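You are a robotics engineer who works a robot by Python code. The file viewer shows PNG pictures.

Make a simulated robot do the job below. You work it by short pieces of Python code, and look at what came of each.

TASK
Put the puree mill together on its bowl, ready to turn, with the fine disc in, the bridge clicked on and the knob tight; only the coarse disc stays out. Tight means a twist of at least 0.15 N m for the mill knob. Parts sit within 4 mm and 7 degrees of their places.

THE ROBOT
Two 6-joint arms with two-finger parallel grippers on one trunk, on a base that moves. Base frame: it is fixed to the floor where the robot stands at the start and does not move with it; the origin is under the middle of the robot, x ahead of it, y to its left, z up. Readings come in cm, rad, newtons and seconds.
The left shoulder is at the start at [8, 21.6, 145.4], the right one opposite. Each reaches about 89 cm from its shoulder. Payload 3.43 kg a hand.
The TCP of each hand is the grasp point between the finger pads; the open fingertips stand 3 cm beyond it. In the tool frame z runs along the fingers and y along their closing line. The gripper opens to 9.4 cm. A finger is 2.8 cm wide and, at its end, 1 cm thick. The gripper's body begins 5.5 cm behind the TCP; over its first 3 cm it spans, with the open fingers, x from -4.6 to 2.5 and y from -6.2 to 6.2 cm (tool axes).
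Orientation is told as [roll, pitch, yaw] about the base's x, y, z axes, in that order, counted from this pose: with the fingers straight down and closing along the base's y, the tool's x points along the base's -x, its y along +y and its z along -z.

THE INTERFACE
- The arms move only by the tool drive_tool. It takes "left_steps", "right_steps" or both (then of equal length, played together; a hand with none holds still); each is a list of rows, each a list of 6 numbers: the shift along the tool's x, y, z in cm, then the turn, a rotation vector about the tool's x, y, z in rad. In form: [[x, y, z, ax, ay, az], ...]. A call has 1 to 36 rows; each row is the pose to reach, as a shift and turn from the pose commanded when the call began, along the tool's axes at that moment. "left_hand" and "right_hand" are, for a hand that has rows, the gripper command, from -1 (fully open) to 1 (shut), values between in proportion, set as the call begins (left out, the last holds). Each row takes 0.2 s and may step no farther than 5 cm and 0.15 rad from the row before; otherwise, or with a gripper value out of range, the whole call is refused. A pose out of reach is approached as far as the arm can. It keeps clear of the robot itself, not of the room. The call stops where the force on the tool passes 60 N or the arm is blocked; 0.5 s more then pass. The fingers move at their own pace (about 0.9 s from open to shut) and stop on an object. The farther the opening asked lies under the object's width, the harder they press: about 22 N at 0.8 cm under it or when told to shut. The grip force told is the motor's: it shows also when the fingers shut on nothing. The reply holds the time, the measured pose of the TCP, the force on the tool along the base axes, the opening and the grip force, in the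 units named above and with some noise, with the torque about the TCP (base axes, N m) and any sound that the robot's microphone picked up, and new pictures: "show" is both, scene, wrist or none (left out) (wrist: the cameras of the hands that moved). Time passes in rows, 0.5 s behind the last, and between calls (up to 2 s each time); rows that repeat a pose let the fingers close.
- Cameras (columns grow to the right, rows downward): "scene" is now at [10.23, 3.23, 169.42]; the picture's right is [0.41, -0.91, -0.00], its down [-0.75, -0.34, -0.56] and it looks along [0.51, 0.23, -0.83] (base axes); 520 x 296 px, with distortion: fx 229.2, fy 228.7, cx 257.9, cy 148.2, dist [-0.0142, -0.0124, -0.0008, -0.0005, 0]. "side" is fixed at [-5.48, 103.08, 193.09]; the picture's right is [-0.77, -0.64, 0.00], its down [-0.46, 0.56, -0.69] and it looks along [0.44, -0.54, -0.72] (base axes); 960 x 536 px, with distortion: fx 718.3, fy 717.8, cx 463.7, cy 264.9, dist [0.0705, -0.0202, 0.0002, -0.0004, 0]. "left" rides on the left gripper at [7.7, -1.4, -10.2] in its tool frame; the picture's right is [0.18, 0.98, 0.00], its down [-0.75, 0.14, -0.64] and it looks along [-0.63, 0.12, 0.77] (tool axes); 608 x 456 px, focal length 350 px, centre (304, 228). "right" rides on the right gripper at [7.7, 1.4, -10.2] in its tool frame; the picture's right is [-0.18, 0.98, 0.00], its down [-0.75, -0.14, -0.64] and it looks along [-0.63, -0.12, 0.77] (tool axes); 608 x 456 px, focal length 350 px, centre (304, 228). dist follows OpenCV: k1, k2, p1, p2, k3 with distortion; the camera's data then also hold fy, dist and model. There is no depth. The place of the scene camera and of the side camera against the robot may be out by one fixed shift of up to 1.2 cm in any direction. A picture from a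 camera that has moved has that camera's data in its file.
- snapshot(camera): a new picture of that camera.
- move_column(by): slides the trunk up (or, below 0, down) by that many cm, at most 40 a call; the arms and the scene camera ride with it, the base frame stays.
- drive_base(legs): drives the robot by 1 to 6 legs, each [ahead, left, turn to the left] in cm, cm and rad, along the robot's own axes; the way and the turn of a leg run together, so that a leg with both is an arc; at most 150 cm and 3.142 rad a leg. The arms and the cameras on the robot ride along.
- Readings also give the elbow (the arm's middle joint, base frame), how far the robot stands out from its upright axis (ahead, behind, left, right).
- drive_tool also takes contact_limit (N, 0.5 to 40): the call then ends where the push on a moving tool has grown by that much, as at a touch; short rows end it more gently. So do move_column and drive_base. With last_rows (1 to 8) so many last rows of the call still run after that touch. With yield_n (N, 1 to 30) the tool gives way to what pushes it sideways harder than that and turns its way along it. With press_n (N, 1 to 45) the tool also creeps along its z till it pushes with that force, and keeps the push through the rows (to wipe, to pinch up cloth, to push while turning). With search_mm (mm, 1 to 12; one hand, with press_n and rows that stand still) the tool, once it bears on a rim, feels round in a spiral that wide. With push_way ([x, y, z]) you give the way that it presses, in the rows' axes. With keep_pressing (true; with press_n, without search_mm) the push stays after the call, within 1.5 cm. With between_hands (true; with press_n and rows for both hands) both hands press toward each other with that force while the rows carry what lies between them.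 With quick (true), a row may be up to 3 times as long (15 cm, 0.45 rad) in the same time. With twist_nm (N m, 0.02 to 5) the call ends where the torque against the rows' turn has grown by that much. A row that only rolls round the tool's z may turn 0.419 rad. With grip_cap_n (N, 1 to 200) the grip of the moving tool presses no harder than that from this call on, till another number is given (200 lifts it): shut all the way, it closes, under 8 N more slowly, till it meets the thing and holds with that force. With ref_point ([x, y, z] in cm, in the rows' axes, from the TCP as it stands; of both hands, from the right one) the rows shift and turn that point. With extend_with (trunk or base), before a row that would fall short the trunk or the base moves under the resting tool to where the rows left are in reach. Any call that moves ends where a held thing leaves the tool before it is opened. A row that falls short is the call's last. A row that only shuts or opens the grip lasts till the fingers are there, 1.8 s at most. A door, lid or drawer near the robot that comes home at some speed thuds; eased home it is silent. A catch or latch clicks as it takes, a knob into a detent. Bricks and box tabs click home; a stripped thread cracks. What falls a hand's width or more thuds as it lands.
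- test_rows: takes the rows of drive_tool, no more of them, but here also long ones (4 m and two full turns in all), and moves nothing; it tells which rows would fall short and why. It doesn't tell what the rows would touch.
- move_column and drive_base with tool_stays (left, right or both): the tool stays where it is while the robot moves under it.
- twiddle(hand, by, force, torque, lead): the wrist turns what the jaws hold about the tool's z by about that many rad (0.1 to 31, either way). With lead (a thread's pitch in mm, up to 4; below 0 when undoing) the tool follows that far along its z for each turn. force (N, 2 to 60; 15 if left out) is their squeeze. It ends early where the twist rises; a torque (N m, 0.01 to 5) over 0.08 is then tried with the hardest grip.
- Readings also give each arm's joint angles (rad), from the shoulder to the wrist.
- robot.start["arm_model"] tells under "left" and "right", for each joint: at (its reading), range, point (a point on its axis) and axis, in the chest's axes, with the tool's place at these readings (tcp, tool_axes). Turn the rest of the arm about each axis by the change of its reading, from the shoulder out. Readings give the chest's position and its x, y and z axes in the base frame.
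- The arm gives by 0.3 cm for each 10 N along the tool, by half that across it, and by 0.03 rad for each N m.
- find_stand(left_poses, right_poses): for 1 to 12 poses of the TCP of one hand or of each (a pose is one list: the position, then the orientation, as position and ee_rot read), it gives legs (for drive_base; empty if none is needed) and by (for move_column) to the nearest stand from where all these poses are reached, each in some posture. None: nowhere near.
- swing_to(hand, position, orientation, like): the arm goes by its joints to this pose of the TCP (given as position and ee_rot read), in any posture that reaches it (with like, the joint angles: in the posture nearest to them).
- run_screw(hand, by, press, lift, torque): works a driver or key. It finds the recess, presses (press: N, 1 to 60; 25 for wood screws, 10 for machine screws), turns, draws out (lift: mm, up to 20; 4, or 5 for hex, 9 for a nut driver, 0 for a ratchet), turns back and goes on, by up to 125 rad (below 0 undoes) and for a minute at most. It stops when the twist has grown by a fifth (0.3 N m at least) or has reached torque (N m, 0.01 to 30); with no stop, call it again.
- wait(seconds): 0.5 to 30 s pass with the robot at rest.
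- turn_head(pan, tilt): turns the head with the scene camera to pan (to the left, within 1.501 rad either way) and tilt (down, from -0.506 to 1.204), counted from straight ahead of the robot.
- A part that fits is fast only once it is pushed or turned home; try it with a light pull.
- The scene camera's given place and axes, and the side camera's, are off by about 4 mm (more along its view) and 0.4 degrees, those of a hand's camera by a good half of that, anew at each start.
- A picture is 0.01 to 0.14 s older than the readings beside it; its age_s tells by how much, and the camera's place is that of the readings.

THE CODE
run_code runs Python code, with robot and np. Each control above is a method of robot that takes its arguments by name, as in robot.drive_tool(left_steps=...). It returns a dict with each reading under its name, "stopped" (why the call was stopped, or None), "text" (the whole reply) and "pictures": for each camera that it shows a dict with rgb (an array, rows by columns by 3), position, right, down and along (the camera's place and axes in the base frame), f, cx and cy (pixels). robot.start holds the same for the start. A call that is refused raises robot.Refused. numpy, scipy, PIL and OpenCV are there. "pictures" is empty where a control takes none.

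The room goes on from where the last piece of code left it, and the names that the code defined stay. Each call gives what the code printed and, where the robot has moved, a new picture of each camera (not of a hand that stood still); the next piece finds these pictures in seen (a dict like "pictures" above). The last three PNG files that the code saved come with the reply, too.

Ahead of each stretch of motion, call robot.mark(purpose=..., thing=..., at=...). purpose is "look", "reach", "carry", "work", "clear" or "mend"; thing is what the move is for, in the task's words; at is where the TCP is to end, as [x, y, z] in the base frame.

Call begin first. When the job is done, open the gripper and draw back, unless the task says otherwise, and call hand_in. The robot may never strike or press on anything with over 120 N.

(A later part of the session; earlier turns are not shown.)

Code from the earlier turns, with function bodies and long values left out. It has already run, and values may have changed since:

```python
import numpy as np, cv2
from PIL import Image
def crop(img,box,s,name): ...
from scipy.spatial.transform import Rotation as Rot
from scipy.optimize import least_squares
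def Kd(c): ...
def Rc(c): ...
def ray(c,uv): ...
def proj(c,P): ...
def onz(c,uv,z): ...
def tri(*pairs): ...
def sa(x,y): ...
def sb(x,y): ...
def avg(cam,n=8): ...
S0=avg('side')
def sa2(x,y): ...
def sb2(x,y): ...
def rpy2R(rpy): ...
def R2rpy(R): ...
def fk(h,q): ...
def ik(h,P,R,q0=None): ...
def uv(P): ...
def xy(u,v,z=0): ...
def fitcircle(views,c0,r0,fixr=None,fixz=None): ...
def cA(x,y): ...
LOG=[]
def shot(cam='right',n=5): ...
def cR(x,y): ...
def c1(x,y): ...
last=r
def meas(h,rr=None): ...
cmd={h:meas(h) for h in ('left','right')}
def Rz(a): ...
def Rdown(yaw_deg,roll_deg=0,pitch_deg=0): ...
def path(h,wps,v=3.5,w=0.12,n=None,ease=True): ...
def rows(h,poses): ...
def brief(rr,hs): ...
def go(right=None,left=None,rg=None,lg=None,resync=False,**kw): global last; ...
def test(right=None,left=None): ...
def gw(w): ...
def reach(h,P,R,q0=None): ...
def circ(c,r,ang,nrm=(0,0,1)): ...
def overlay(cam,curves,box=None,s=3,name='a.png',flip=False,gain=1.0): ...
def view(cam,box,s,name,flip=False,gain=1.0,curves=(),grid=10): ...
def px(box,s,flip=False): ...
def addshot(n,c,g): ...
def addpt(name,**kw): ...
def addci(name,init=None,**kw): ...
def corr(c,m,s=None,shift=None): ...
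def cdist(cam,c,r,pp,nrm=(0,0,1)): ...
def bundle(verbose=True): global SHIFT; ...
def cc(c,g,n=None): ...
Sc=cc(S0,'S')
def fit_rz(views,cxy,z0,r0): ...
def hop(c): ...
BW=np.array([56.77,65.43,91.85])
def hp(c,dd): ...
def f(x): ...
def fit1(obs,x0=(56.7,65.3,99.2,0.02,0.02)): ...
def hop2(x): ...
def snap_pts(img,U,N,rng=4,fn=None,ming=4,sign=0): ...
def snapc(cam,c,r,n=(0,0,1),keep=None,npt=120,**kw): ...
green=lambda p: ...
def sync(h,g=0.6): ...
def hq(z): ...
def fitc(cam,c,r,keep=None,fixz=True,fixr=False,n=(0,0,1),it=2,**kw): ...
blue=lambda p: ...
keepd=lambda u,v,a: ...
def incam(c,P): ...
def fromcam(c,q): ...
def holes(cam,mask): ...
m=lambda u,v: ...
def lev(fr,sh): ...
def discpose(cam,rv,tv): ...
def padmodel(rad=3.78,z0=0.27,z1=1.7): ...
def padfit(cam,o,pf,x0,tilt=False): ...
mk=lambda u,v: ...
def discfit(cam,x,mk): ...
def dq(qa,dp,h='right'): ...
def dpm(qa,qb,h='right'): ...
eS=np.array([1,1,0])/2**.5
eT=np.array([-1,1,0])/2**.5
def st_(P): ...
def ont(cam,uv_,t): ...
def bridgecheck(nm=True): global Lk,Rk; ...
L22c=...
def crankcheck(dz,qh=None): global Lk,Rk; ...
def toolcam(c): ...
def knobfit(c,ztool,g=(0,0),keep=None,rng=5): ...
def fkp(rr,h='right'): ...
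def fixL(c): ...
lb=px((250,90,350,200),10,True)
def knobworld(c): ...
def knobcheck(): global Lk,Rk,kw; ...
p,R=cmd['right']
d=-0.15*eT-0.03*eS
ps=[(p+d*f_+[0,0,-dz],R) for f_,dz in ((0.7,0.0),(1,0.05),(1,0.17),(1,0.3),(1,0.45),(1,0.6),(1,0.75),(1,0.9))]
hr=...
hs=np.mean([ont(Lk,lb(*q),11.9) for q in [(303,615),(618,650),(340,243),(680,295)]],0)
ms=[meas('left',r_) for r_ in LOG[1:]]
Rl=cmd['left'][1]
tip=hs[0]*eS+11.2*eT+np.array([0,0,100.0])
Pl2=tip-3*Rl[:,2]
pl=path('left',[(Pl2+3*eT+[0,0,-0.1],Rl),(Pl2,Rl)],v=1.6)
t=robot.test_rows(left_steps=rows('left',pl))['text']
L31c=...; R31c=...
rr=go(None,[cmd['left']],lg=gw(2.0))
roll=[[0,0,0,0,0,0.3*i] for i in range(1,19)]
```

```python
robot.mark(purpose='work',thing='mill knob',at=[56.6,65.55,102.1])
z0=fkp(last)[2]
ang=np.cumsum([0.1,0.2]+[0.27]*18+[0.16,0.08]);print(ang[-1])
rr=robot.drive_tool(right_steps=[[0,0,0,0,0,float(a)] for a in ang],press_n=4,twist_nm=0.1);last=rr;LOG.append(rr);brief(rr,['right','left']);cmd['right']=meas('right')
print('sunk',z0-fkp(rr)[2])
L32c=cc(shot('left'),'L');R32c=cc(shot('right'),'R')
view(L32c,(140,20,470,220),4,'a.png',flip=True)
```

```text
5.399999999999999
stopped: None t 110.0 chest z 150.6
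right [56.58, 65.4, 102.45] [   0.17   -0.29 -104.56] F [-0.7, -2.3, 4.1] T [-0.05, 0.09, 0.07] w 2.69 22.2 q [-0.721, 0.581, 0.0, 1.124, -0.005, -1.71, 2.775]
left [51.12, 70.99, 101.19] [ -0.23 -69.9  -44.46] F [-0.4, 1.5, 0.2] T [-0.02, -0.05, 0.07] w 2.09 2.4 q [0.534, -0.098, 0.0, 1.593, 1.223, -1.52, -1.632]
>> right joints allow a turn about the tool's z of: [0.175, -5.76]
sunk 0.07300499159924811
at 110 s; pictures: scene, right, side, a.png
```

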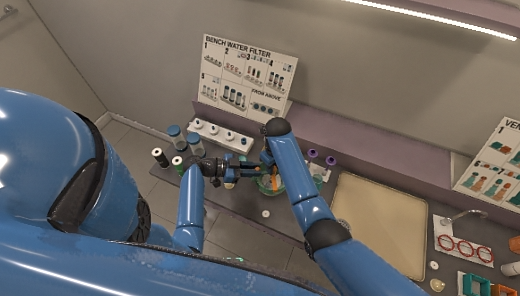

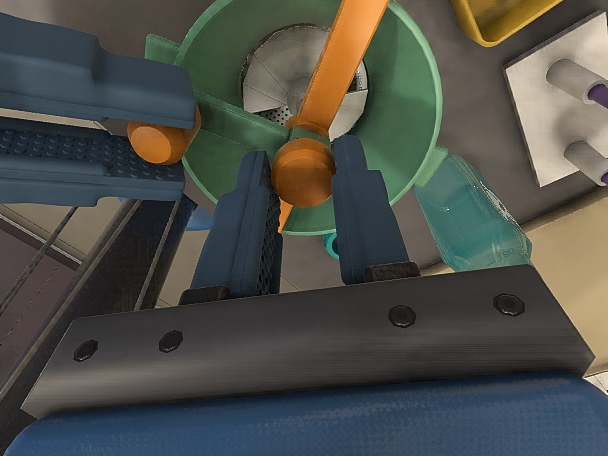

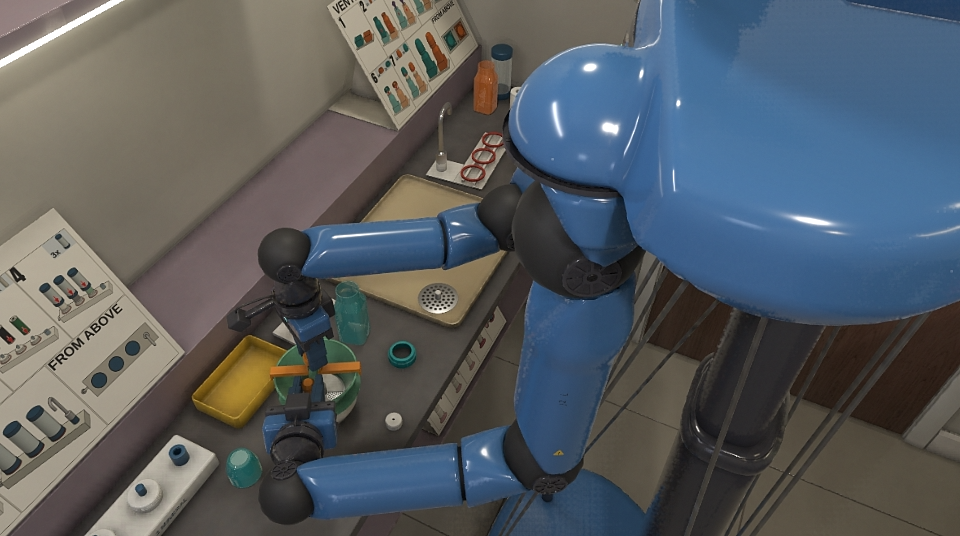

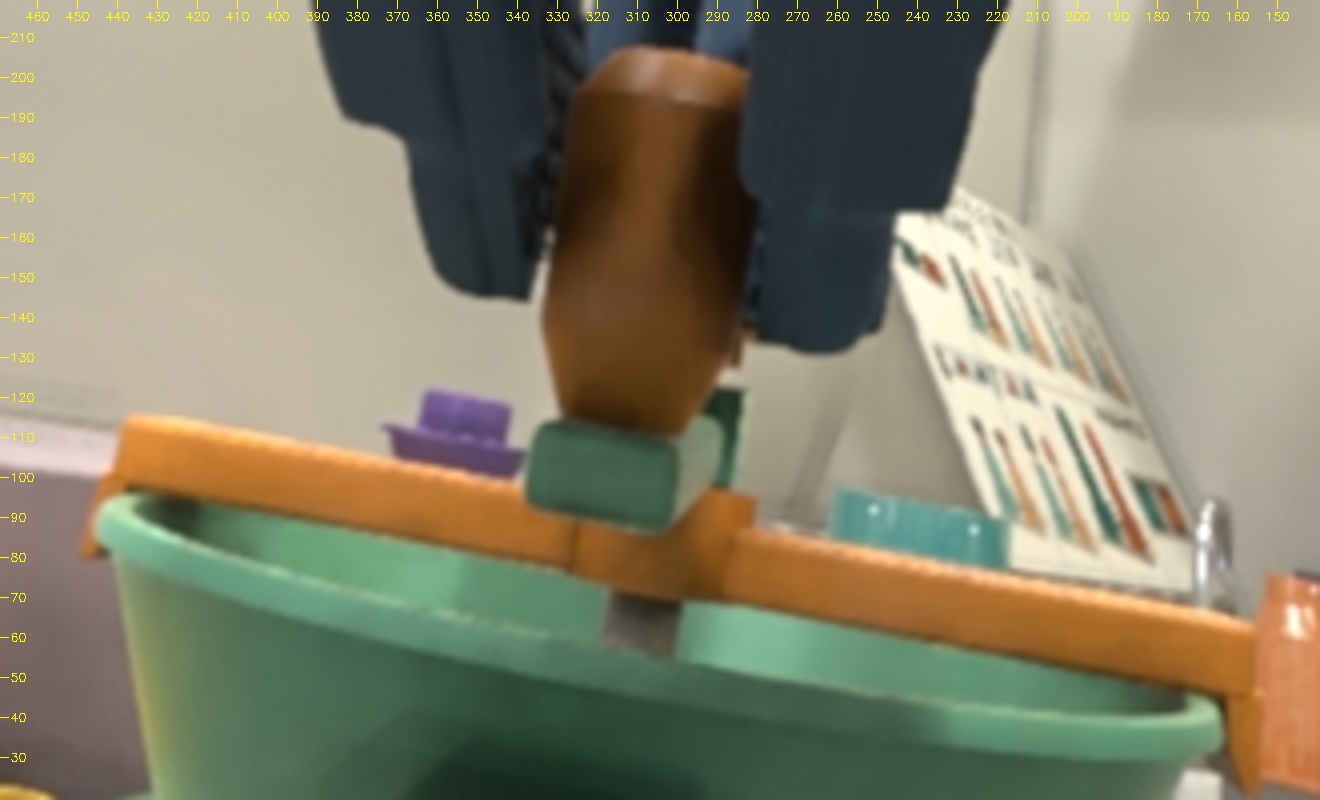

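```python
def rimdepth(c,keep):
    ct=toolcam(c)
    pp=snapc(ct,[0,0,6.6],6.78,keep=keep,rng=8,fn=green,sign=-1,npt=360)
    s=least_squares(lambda x:cdist(ct,x,6.78,pp),[0,0,6.6],loss='cauchy',f_scale=0.3)
    pp=snapc(ct,s.x,6.78,keep=keep,rng=2.5,fn=green,sign=-1,npt=360)
    s=least_squares(lambda x:cdist(ct,x,6.78,pp),s.x,loss='cauchy',f_scale=0.3);return s.x,np.median(np.abs(s.fun)),len(pp)
kp=lambda u,v,a:((v>55)&(v<150)&(u>400))|((v>10)&(v<150)&(u<215))|((u>290)&(u<328)&(v>200))
print(rimdepth(R31c,kp))
kp2=lambda u,v,a:((v>50)&(v<140)&(u>400))|((v>5)&(v<32)&(u<230))|((v>160)&(v<195)&(u<215))|((u>290)&(u<328)&(v>200))
print(rimdepth(R32c,kp2))
view(L31c,(260,85,320,175),10,'a.png',flip=True)
view(L32c,(260,85,320,175),10,'b.png',flip=True)
```

```text
(array([0.035, 0.023, 6.6  ]), np.float64(0.09098512516644854), 118)
(array([-0.004, -0.007,  6.507]), np.float64(0.09866123112914879), 90)
at 110 s; pictures: a.png, b.png
```

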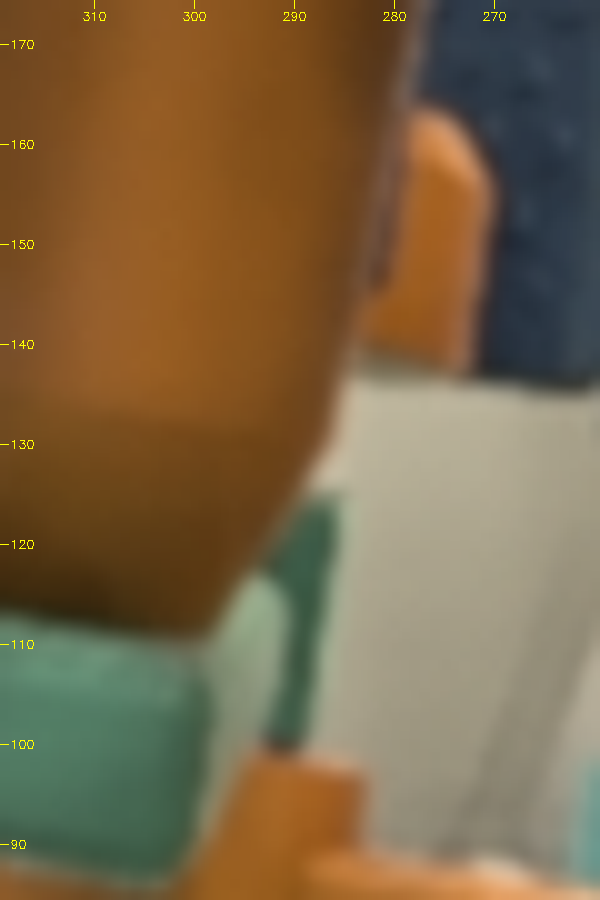

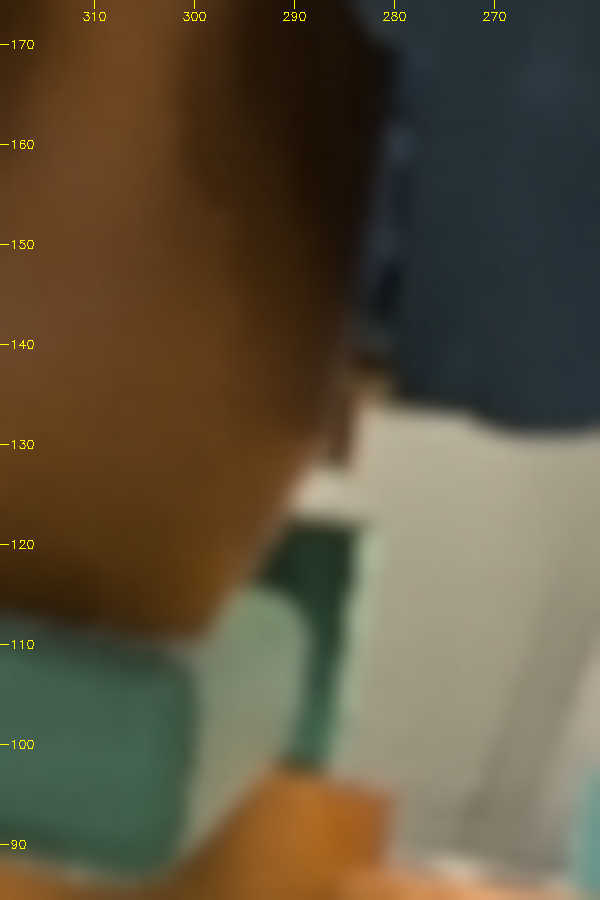

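```python
rr=robot.twiddle(hand='right',by=25,force=15,torque=0.23,lead=1.0);last=rr;LOG.append(rr);brief(rr,['right','left']);cmd['right']=meas('right')
print([k for k in rr.keys()])
print('z',fkp(rr))
L33c=cc(shot('left'),'L');R33c=cc(shot('right'),'R')
view(L33c,(140,20,470,220),4,'a.png',flip=True)
view(L33c,(260,85,320,175),10,'b.png',flip=True)
```

```text
stopped: None t 178.7 chest z 150.54
right [56.58, 65.5, 102.24] [  0.4   -0.17 -94.77] F [-0.2, 0.8, 0.1] T [0.03, 0.0, -0.03] w 4.16 0.0 q [-0.724, 0.581, 0.0, 1.119, -0.009, -1.7, 2.608]
left [51.16, 70.99, 101.17] [ -0.34 -70.02 -44.46] F [-0.2, 0.3, 2.1] T [-0.04, -0.02, -0.02] w 2.08 2.3 q [0.532, -0.098, 0.0, 1.593, 1.223, -1.522, -1.632]
>> fingers rolled: 18.675
>> strokes: 7
['stopped', 'text', 'clock', 'left_position', 'left_ee_rot', 'left_contact_force', 'left_mean force', 'left_wrist_torque', 'left_gripper_width', 'left_gripper_force', 'left_joint angles', 'left_elbow', 'right_position', 'right_ee_rot', 'right_contact_force', 'right_mean force', 'right_wrist_torque', 'right_gripper_width', 'right_gripper_force', 'right_joint angles', 'right_elbow', 'trunk travel left (down, up)', 'robot x, y, heading', 'stands out', 'chest position', 'chest axes', 'head pan, tilt', 'fingers rolled', 'strokes', 'pictures']
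z [ 56.629  65.542 102.229]
at 179 s; pictures: scene, right, side, a.png, b.png
```

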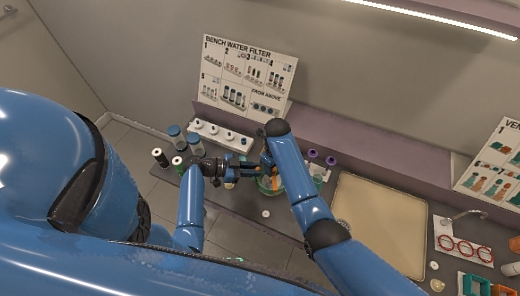

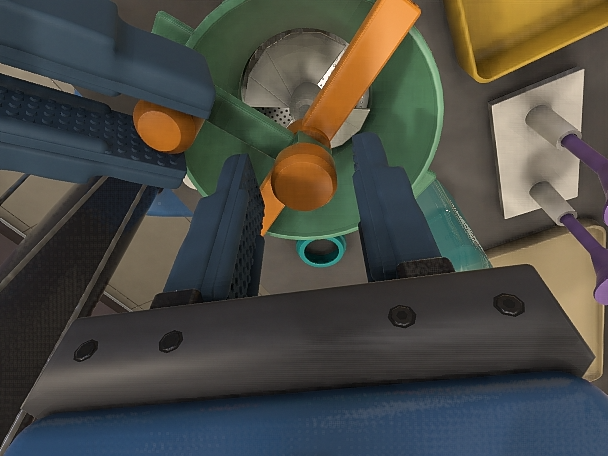

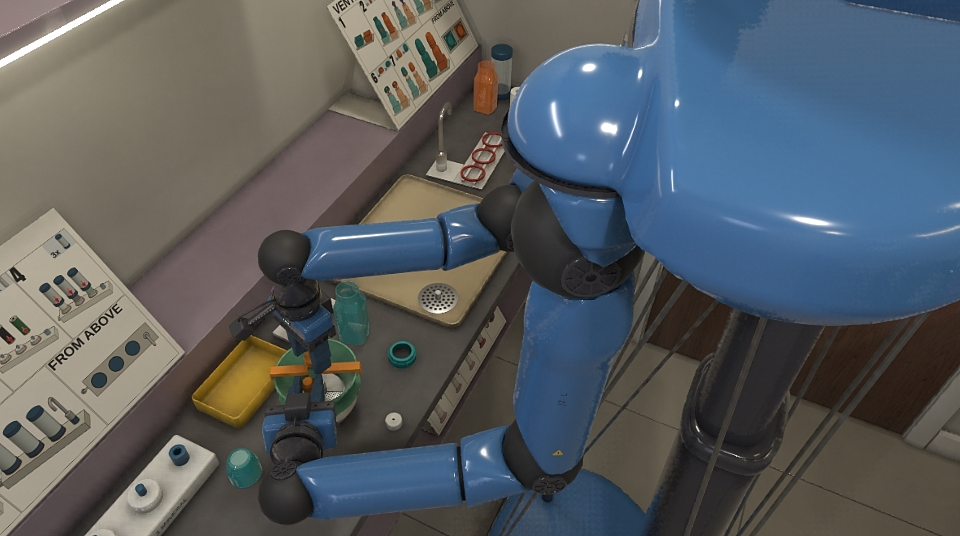

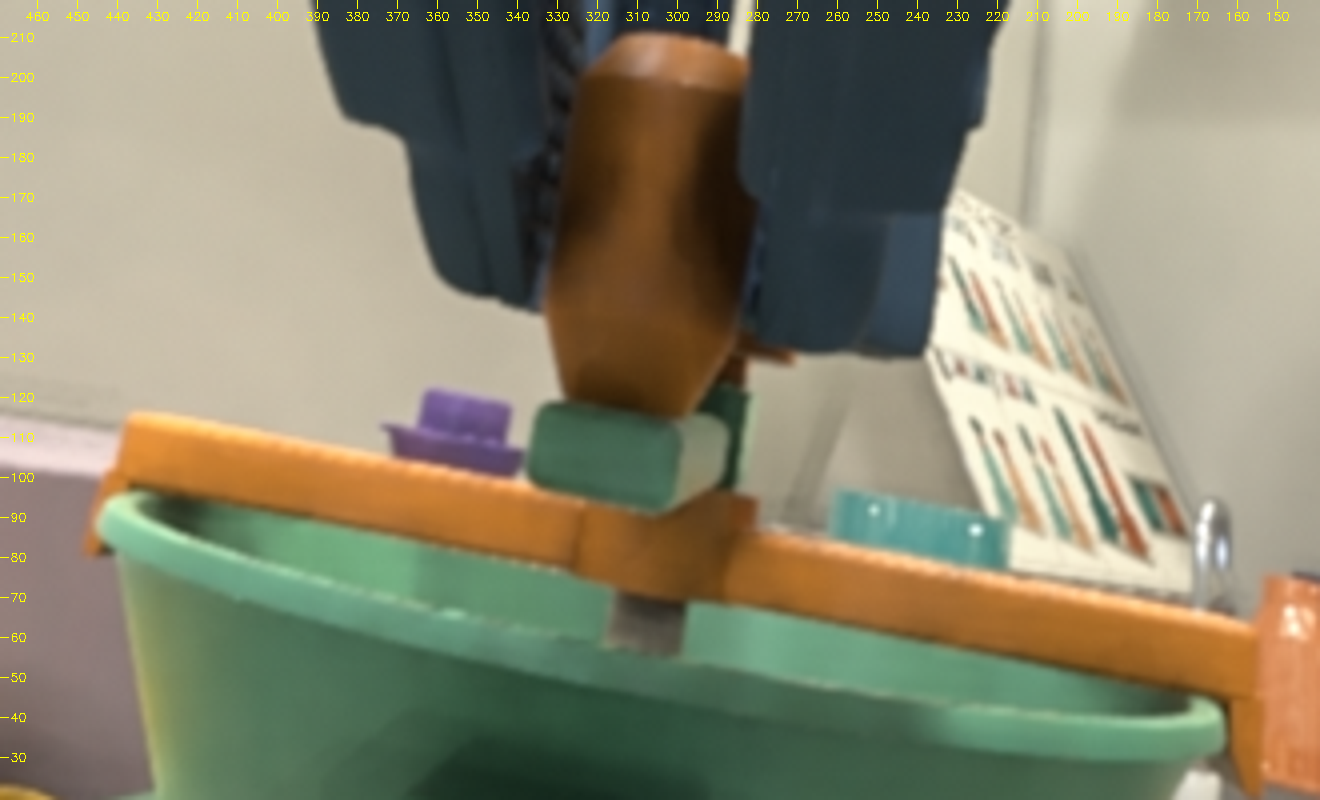

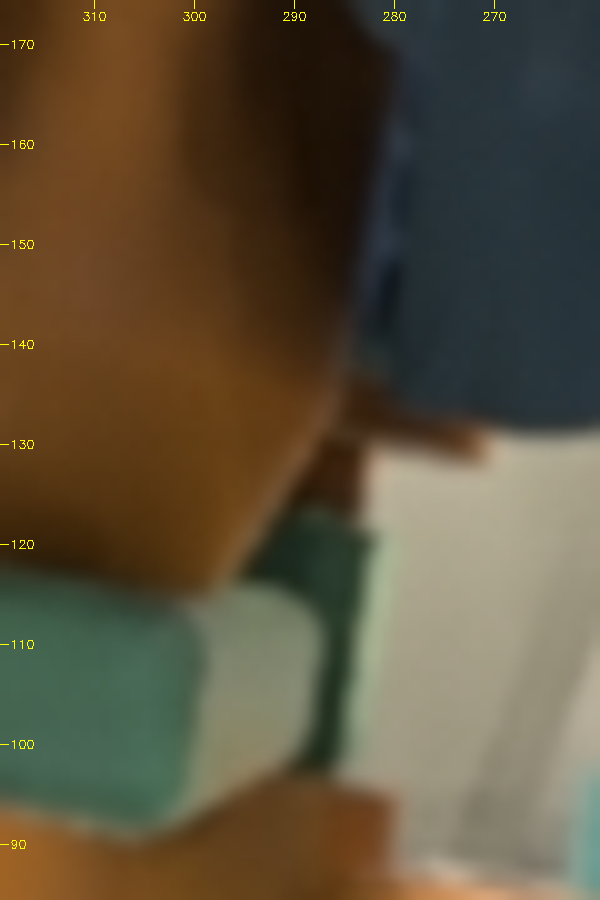

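```python
print(rr['text'])
print(rimdepth(R33c,lambda u,v,a:((v>50)&(v<165)&(u>400))|((v>5)&(v<20)&(u<230))|((v>175)&(v<205)&(u<205))|((u>290)&(u<345)&(v>220))))
ct=toolcam(R33c)
pb=snapc(ct,[0,0,1.8],1.19,keep=lambda u,v,a:(v<176),rng=5,npt=80,sign=-1)
pb2=snapc(ct,[0,0,1.8],1.19,keep=lambda u,v,a:v>202,rng=6,npt=80,fn=lambda p:p[:,0]-p[:,1],sign=-1)
print(fitcircle([(ct,list(pb)+list(pb2))],[0,0,1.8],1.19,fixz=1.8))
view(ct,(230,90,390,240),7,'a.png',curves=[pb,pb2],gain=1.3)
```

```text
clock: 178.7
left_position: [51.16, 70.99, 101.17]
left_ee_rot: [-0.006, -1.222, -0.776]
left_contact_force: [-0.2, 0.3, 2.1]
left_mean force: [0.43, -0.44, 2.17]
left_wrist_torque: [-0.04, -0.02, -0.02]
left_gripper_width: 2.08
left_gripper_force: 2.3
left_joint angles: [0.532, -0.098, 0.0, 1.593, 1.223, -1.522, -1.632]
left_elbow: [14.81, 62.97, 114.1]
right_position: [56.58, 65.5, 102.24]
right_ee_rot: [0.007, -0.003, -1.654]
right_contact_force: [-0.2, 0.8, 0.1]
right_mean force: [-0.24, -0.16, 0.3]
right_wrist_torque: [0.03, 0.0, -0.03]
right_gripper_width: 4.16
right_gripper_force: 0.0
right_joint angles: [-0.724, 0.581, 0.0, 1.119, -0.009, -1.7, 2.608]
right_elbow: [37.8, 39.61, 122.18]
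trunk travel left (down, up): [-83.8, 0.2]
robot x, y, heading: [12.0, 39.79, 0.229]
stands out: [55.3, 38.7, 43.7, 36.9]
chest position: [12.02, 39.97, 150.54]
chest axes: [[0.9735, 0.2285, 0.0], [-0.2285, 0.9735, 0.0], [0.0, 0.0, 1.0]]
head pan, tilt: [0.422, 0.97]
fingers rolled: 18.675
strokes: 7
(array([-0.201, -0.002,  6.292]), np.float64(0.1078234829994873), 86)
(array([-0.081, -0.063,  1.8  ]), np.float64(1.200234714360397), np.float64(0.04587469863051839))
at 179 s; pictures: a.png
```

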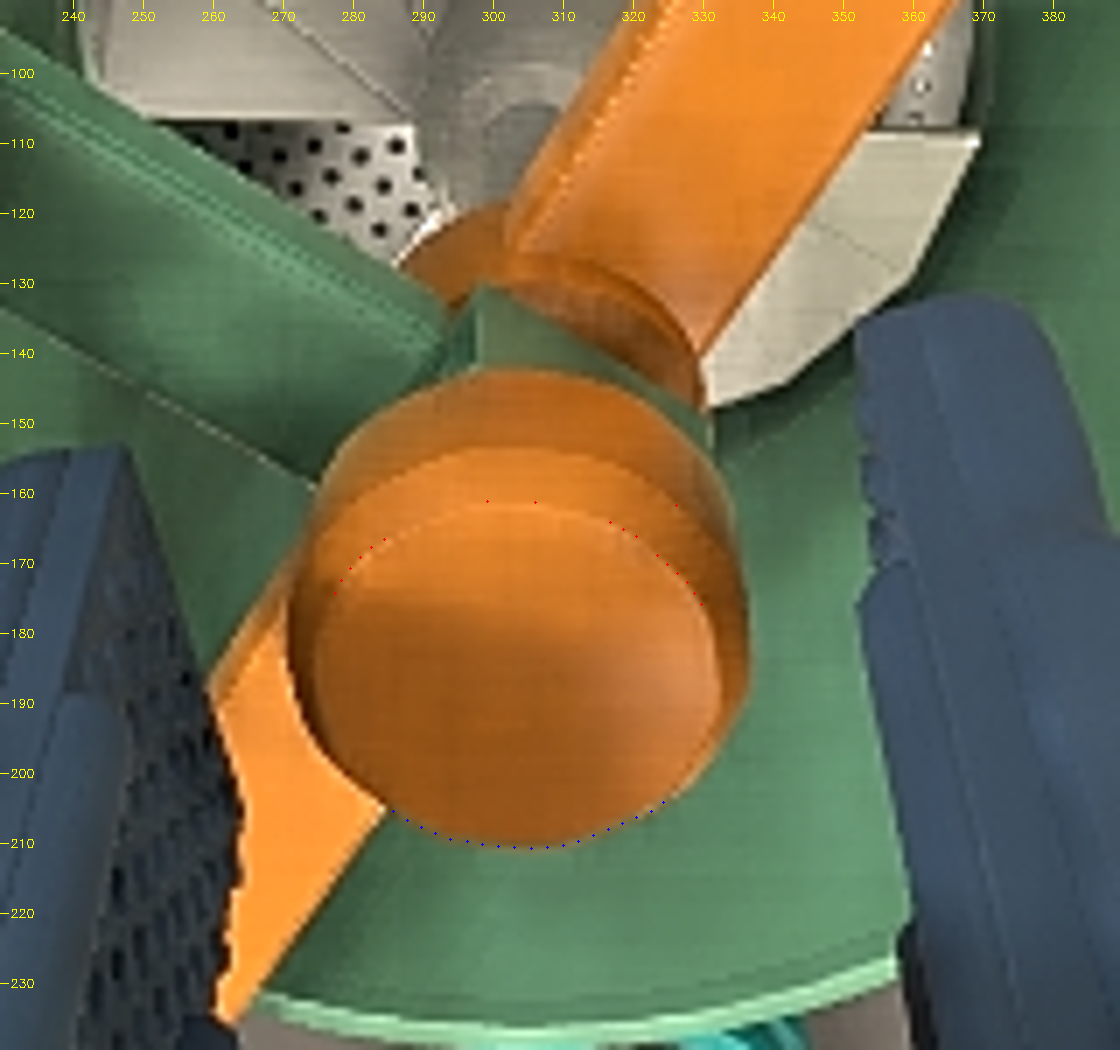

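```python
rr=robot.twiddle(hand='right',by=7,force=15,torque=0.23,lead=1.0);last=rr;LOG.append(rr);cmd['right']=meas('right')
print(rr['stopped']);print(rr['text'])
print('z',fkp(rr))
L34c=cc(shot('left'),'L');R34c=cc(shot('right'),'R')
view(L34c,(140,20,470,220),4,'a.png',flip=True)
view(L34c,(260,85,320,175),10,'b.png',flip=True)
```

```text
the twist at the wrist rose to the torque asked for
clock: 202.8
left_position: [51.3, 71.12, 101.06]
left_ee_rot: [-0.009, -1.222, -0.773]
left_contact_force: [-0.1, -0.4, 0.2]
left_mean force: [1.12, 0.28, 1.07]
left_wrist_torque: [-0.03, 0.01, -0.01]
left_gripper_width: 2.08
left_gripper_force: 1.7
left_joint angles: [0.532, -0.098, 0.0, 1.593, 1.223, -1.52, -1.63]
left_elbow: [14.98, 62.83, 114.28]
right_position: [56.15, 65.35, 102.25]
right_ee_rot: [0.006, -0.01, -1.067]
right_contact_force: [0.0, -0.1, -0.1]
right_mean force: [-0.14, -0.5, 0.11]
right_wrist_torque: [0.01, 0.01, 0.02]
right_gripper_width: 4.09
right_gripper_force: 0.0
right_joint angles: [-0.73, 0.565, 0.0, 1.145, -0.012, -1.709, 2.028]
right_elbow: [37.69, 39.16, 122.22]
trunk travel left (down, up): [-83.8, 0.2]
robot x, y, heading: [12.0, 39.79, 0.229]
stands out: [54.1, 38.7, 43.7, 36.9]
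chest position: [12.04, 39.98, 150.54]
chest axes: [[0.9735, 0.2285, -0.0002], [-0.2285, 0.9735, 0.0], [0.0002, 0.0, 1.0]]
head pan, tilt: [0.422, 0.97]
fingers rolled: 2.74
strokes: 3
stopped: the twist at the wrist rose to the torque asked for
z [ 56.167  65.348 102.175]
at 203 s; pictures: scene, right, side, a.png, b.png
```

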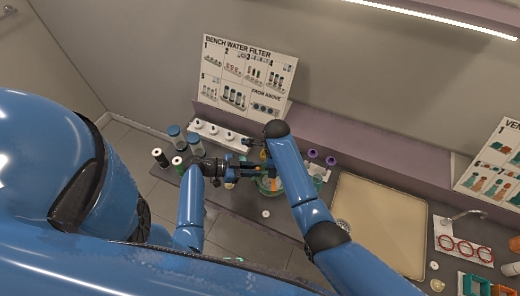

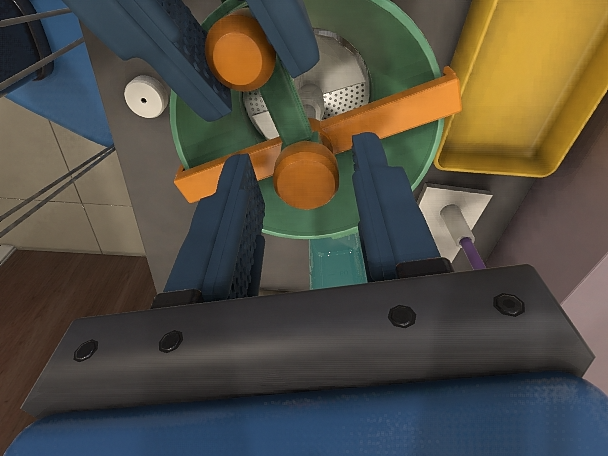

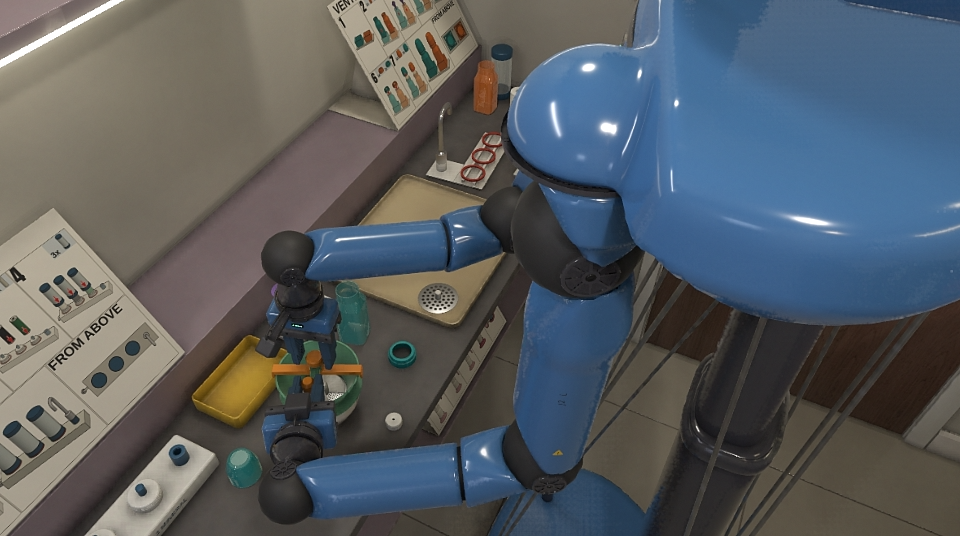

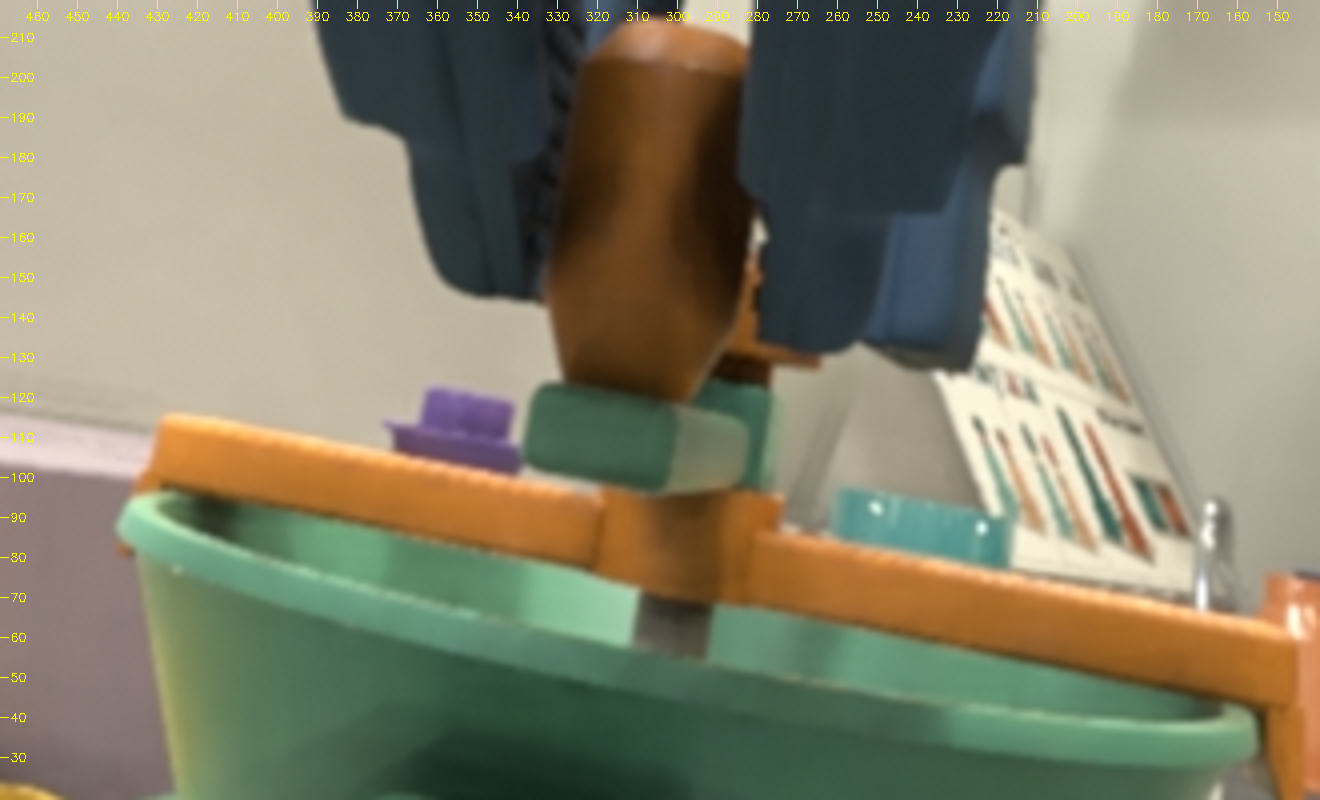

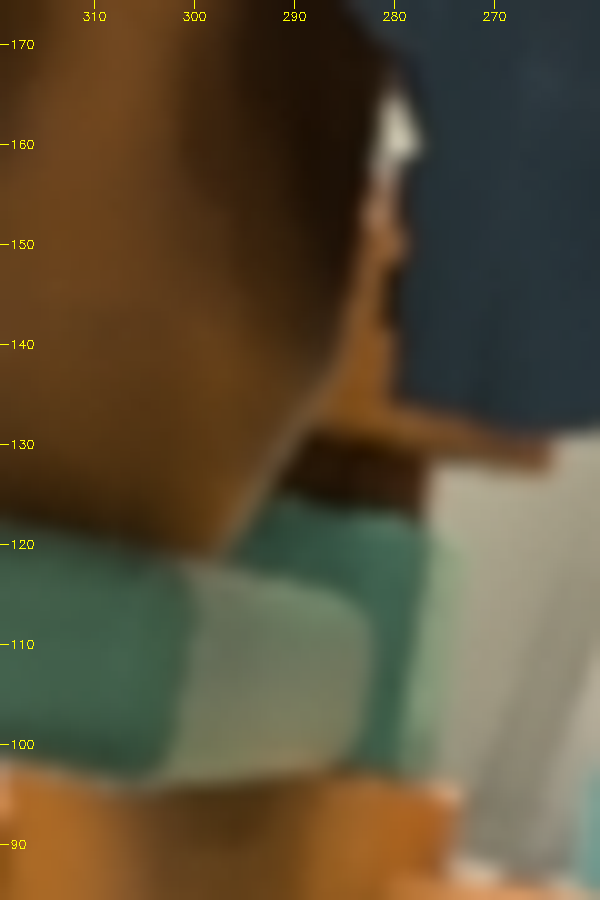

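```python
print(meas('right'),meas('left'))
print(BW)
```

```text
(array([ 56.15,  65.35, 102.25]), array([[-0.483,  0.876,  0.01 ],
       [ 0.876,  0.483, -0.006],
       [-0.01 ,  0.006, -1.   ]])) (array([ 51.3 ,  71.12, 101.06]), array([[-0.245,  0.704,  0.666],
       [ 0.239,  0.71 , -0.663],
       [-0.94 , -0.003, -0.342]]))
[56.77 65.43 91.85]
at 203 s; pictures: none, as the robot has not moved
```

```python
S30=avg('side',10); S30c=cc(S30,'S')
C30=avg('scene',10); C30c=cc(C30,'C')
L30=avg('left',8); L30c=cc(L30,'L')
R30=avg('right',8); R30c=cc(R30,'R')
view(S30c,(260,335,370,435),9,'a.png',gain=1.1)
view(Sc,(260,335,370,435),9,'b.png',gain=1.1)
Image.fromarray(np.hstack([L30['rgb'][::-1,::-1],R30['rgb']])).save('c.png')
```

```text
at 203 s; pictures: a.png, b.png, c.png
```

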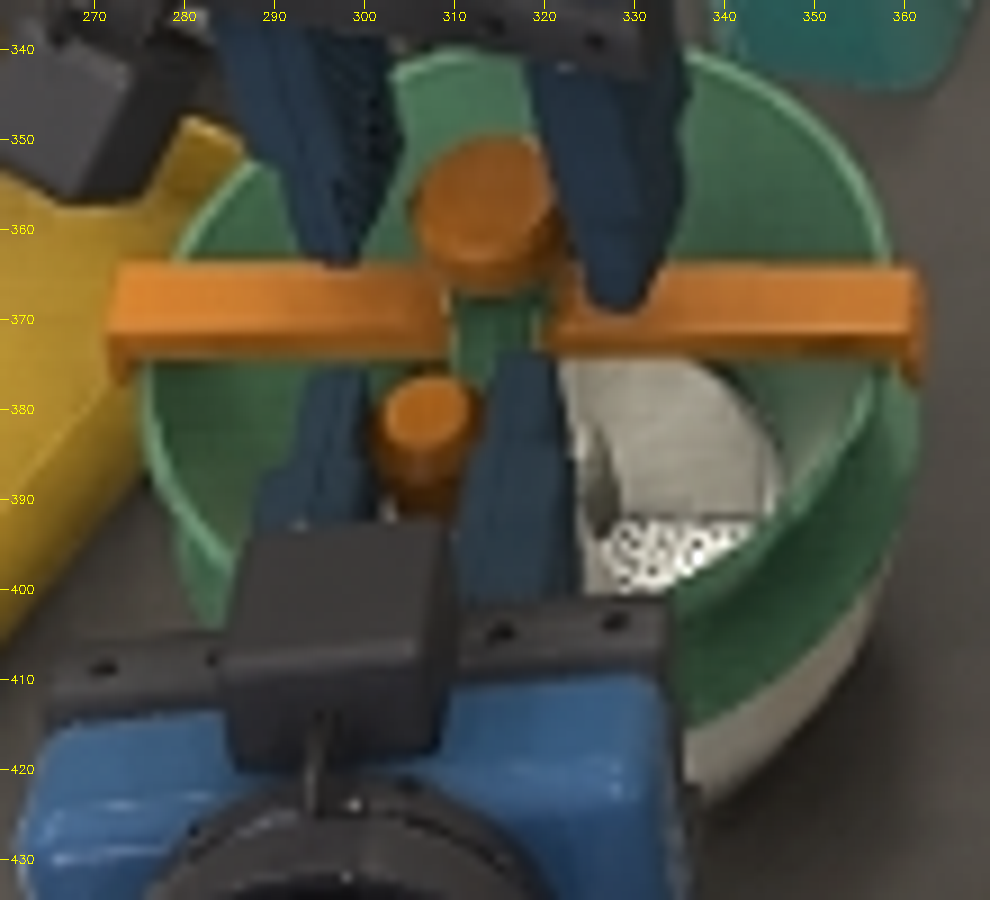

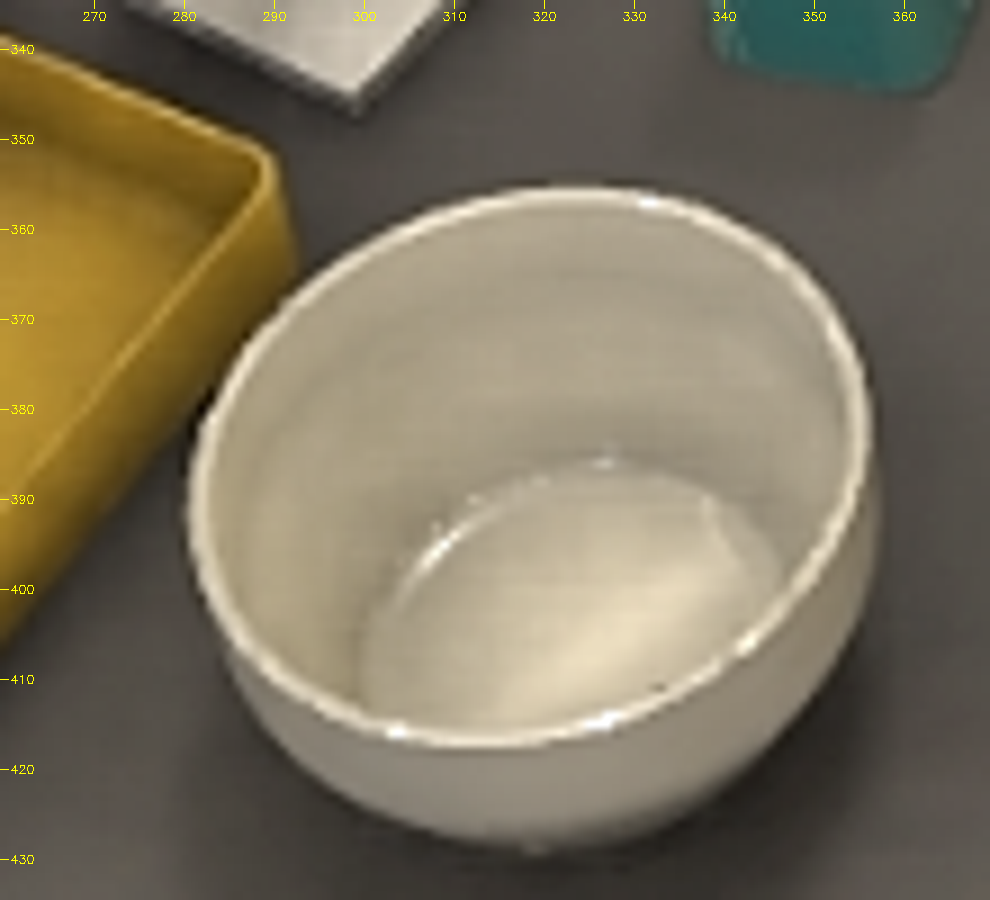

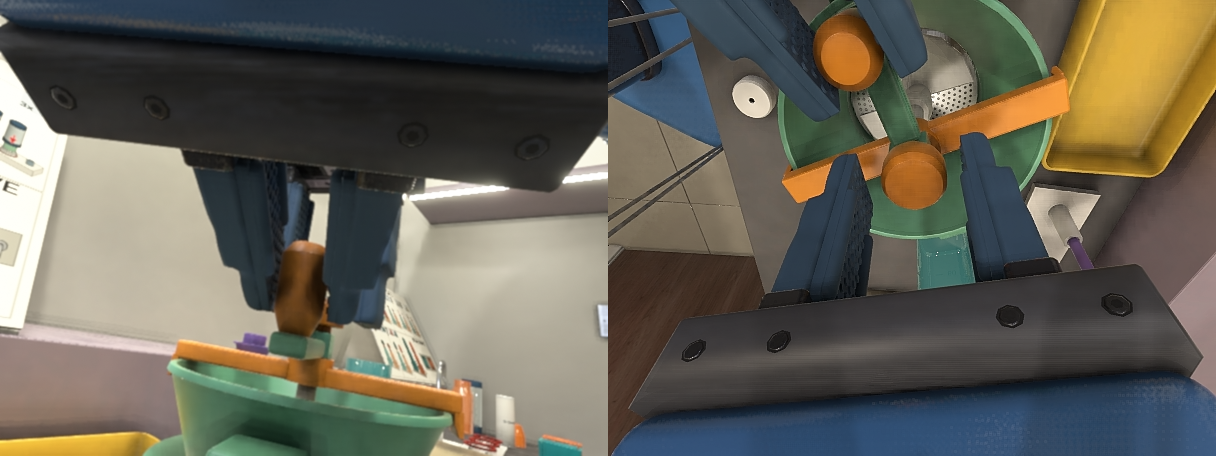

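```python
def edge_profile(im,p0,p1,n=60):
    from scipy.ndimage import map_coordinates
    g=im.astype(float).mean(2)
    t=np.linspace(0,1,n); X=p0[0]+t*(p1[0]-p0[0]); Y=p0[1]+t*(p1[1]-p0[1])
    v=map_coordinates(g,[Y,X],order=3)
    d=np.gradient(v); i=np.argmin(d); w=np.clip(-d,0,None); m=np.abs(np.arange(n)-i)<8
    return (w*m*t).sum()/(w*m).sum()*np.hypot(p1[0]-p0[0],p1[1]-p0[1])
for p0,p1 in [((338,419),(343,425)),((341,416.5),(347,422.5)),((345,413),(351,419)),((349,408.5),(355,413.5)),((352,404),(358,408))]:
    print(p0,edge_profile(S0['rgb'] if isinstance(S0,dict) else S0,p0,p1).round(2),edge_profile(S30['rgb'],p0,p1).round(2))
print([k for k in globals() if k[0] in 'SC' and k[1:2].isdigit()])
view(C30c,(200,60,330,170),7,'a.png',gain=1.1)
```

```text
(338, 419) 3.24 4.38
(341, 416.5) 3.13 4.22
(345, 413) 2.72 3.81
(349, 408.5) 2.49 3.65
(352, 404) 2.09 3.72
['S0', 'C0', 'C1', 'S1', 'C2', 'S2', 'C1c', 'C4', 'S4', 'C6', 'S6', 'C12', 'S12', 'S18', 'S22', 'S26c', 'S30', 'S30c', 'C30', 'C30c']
at 203 s; pictures: a.png
```

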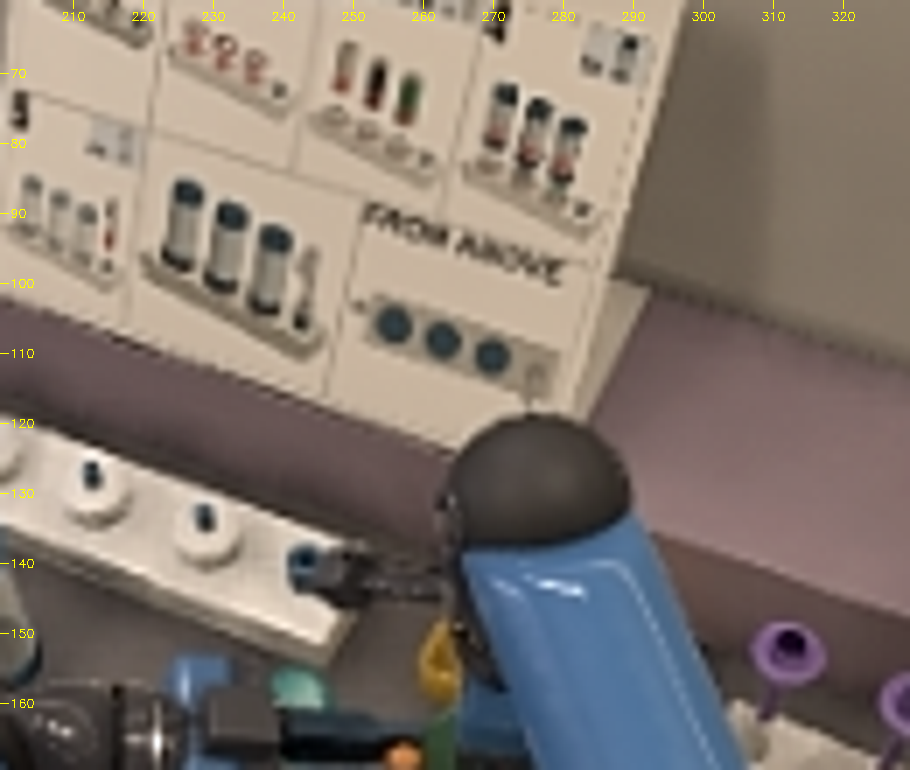

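```python
sync('left',1.0)
pl,Rl=cmd['left']; pr,Rr=cmd['right']
WP=np.array([45.14,76.33,100.28])
print(st_(pl),st_(WP))
Lp=[(pl,Rl)]*3+path('left',[(pl+2.5*eT+[0,0,0.1],Rl),(WP,Rl)],n=7)
Rp=path('right',[(pr+[0,0,3.5],Rr),(pr+[-0.6,-1.5,6.0],Rr),(pr+[-3.5,-8,7.5],Rr)],n=10)
t=robot.test_rows(left_steps=rows('left',Lp),right_steps=rows('right',Rp)); print(t['text'])
for (a,_),(b,_) in zip(Lp,Rp): print(a.round(2),b.round(2))
```

```text
[ 86.564  14.015 101.06 ] [ 85.892  22.055 100.28 ]
right hand would fall short: row 8, 9, 10 (row 8: joint 5 at its end (1 is at the shoulder); short by 1.5 cm and 0.0 rad; no clear posture reaches the last pose from here; it does with the base -10.0 cm ahead and 0.0 to the left; it does with the tool turned by [0.227, 0.122, 0.0] rad about the base axes; with extend_with the robot looks for a place from which the rows are in reach)
[ 51.3   71.12 101.06] [ 56.15  65.35 102.97]
[ 51.3   71.12 101.06] [ 56.15  65.35 104.35]
[ 51.3   71.12 101.06] [ 56.14  65.34 105.95]
[ 50.86  71.58 101.11] [ 55.84  64.57 107.57]
[ 49.97  72.48 101.16] [ 55.39  63.46 108.46]
[ 48.81  73.53 101.13] [ 54.86  62.23 108.99]
[ 47.6   74.53 100.97] [ 54.22  60.79 109.4 ]
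[ 46.36  75.48 100.67] [ 53.46  59.13 109.66]
[ 45.53  76.07 100.41] [ 52.92  57.93 109.74]
[ 45.14  76.33 100.28] [ 52.65  57.35 109.75]
at 203 s; pictures: scene, side
```

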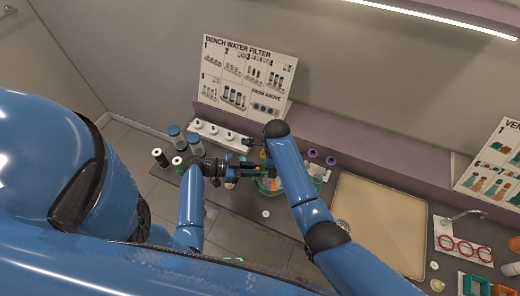

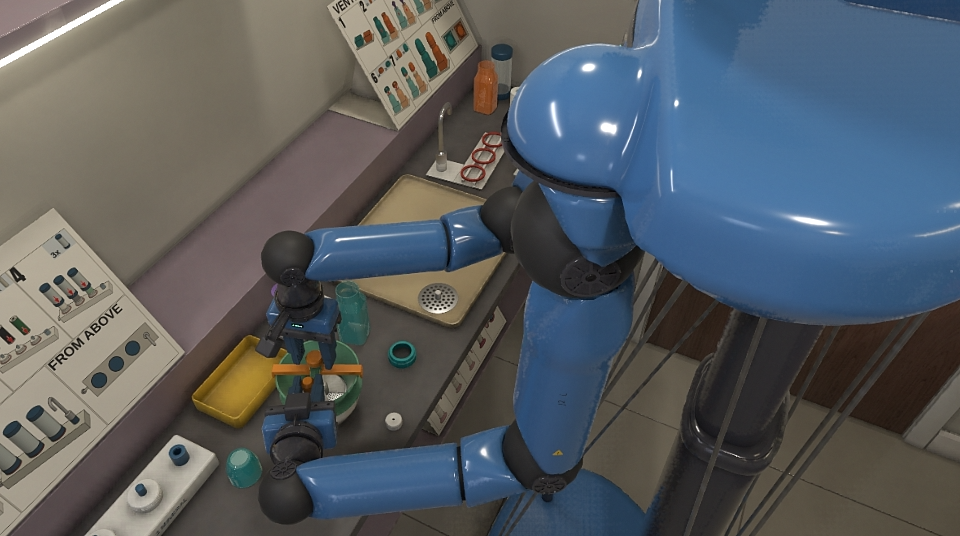

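```python
Rt=lambda k: Rot.from_rotvec(k*np.array([0.34,0.08,0])).as_matrix()@Rr
Rp=path('right',[(pr+[0,0,3.5],Rr),(pr+[-0.6,-1.8,6.0],Rt(0.25)),(pr+[-2.5,-10,7.5],Rt(1))],n=10)
t=robot.test_rows(left_steps=rows('left',Lp),right_steps=rows('right',Rp)); print(t['text'])
if 'short' not in t['text'] or 'no row' in t['text']:
    robot.mark(purpose='clear',thing='mill knob and crank',at=[float(x) for x in Rp[-1][0]])
    rr=go(right=Rp,left=Lp,lg=gw(5.0),rg=gw(5.0))
    L31=avg('left',8); L31c=cc(L31,'L'); S31=avg('side',10); S31c=cc(S31,'S'); R31=avg('right',8); R31c=cc(R31,'R')
    view(L31c,(190,0,450,200),4,'a.png',flip=True)
    view(L22c,(190,0,450,200),4,'b.png',flip=True)
    view(S31c,(260,335,370,435),9,'c.png',gain=1.1)
```

```text
every row is in reach
stopped: None t 205.4 chest z 150.54
right [53.58, 55.61, 109.74] [  6.13  18.45 -60.39] F [0.3, -0.5, 0.0] T [-0.01, -0.04, 0.01] w 5.0 0.0 q [-0.517, 0.232, 0.0, 1.869, 0.302, -1.904, 1.946]
left [45.01, 76.38, 100.32] [ -0.52 -70.02 -44.29] F [0.5, 0.3, -0.8] T [0.0, 0.01, 0.01] w 4.96 0.1 q [0.791, -0.093, 0.0, 1.562, 1.192, -1.751, -1.745]
>> left joints allow a turn about the tool's z of: [1.222, -4.712]
>> right joints allow a turn about the tool's z of: [1.047, -4.887]
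at 205 s; pictures: scene, right, left, side, a.png, b.png, c.png
```

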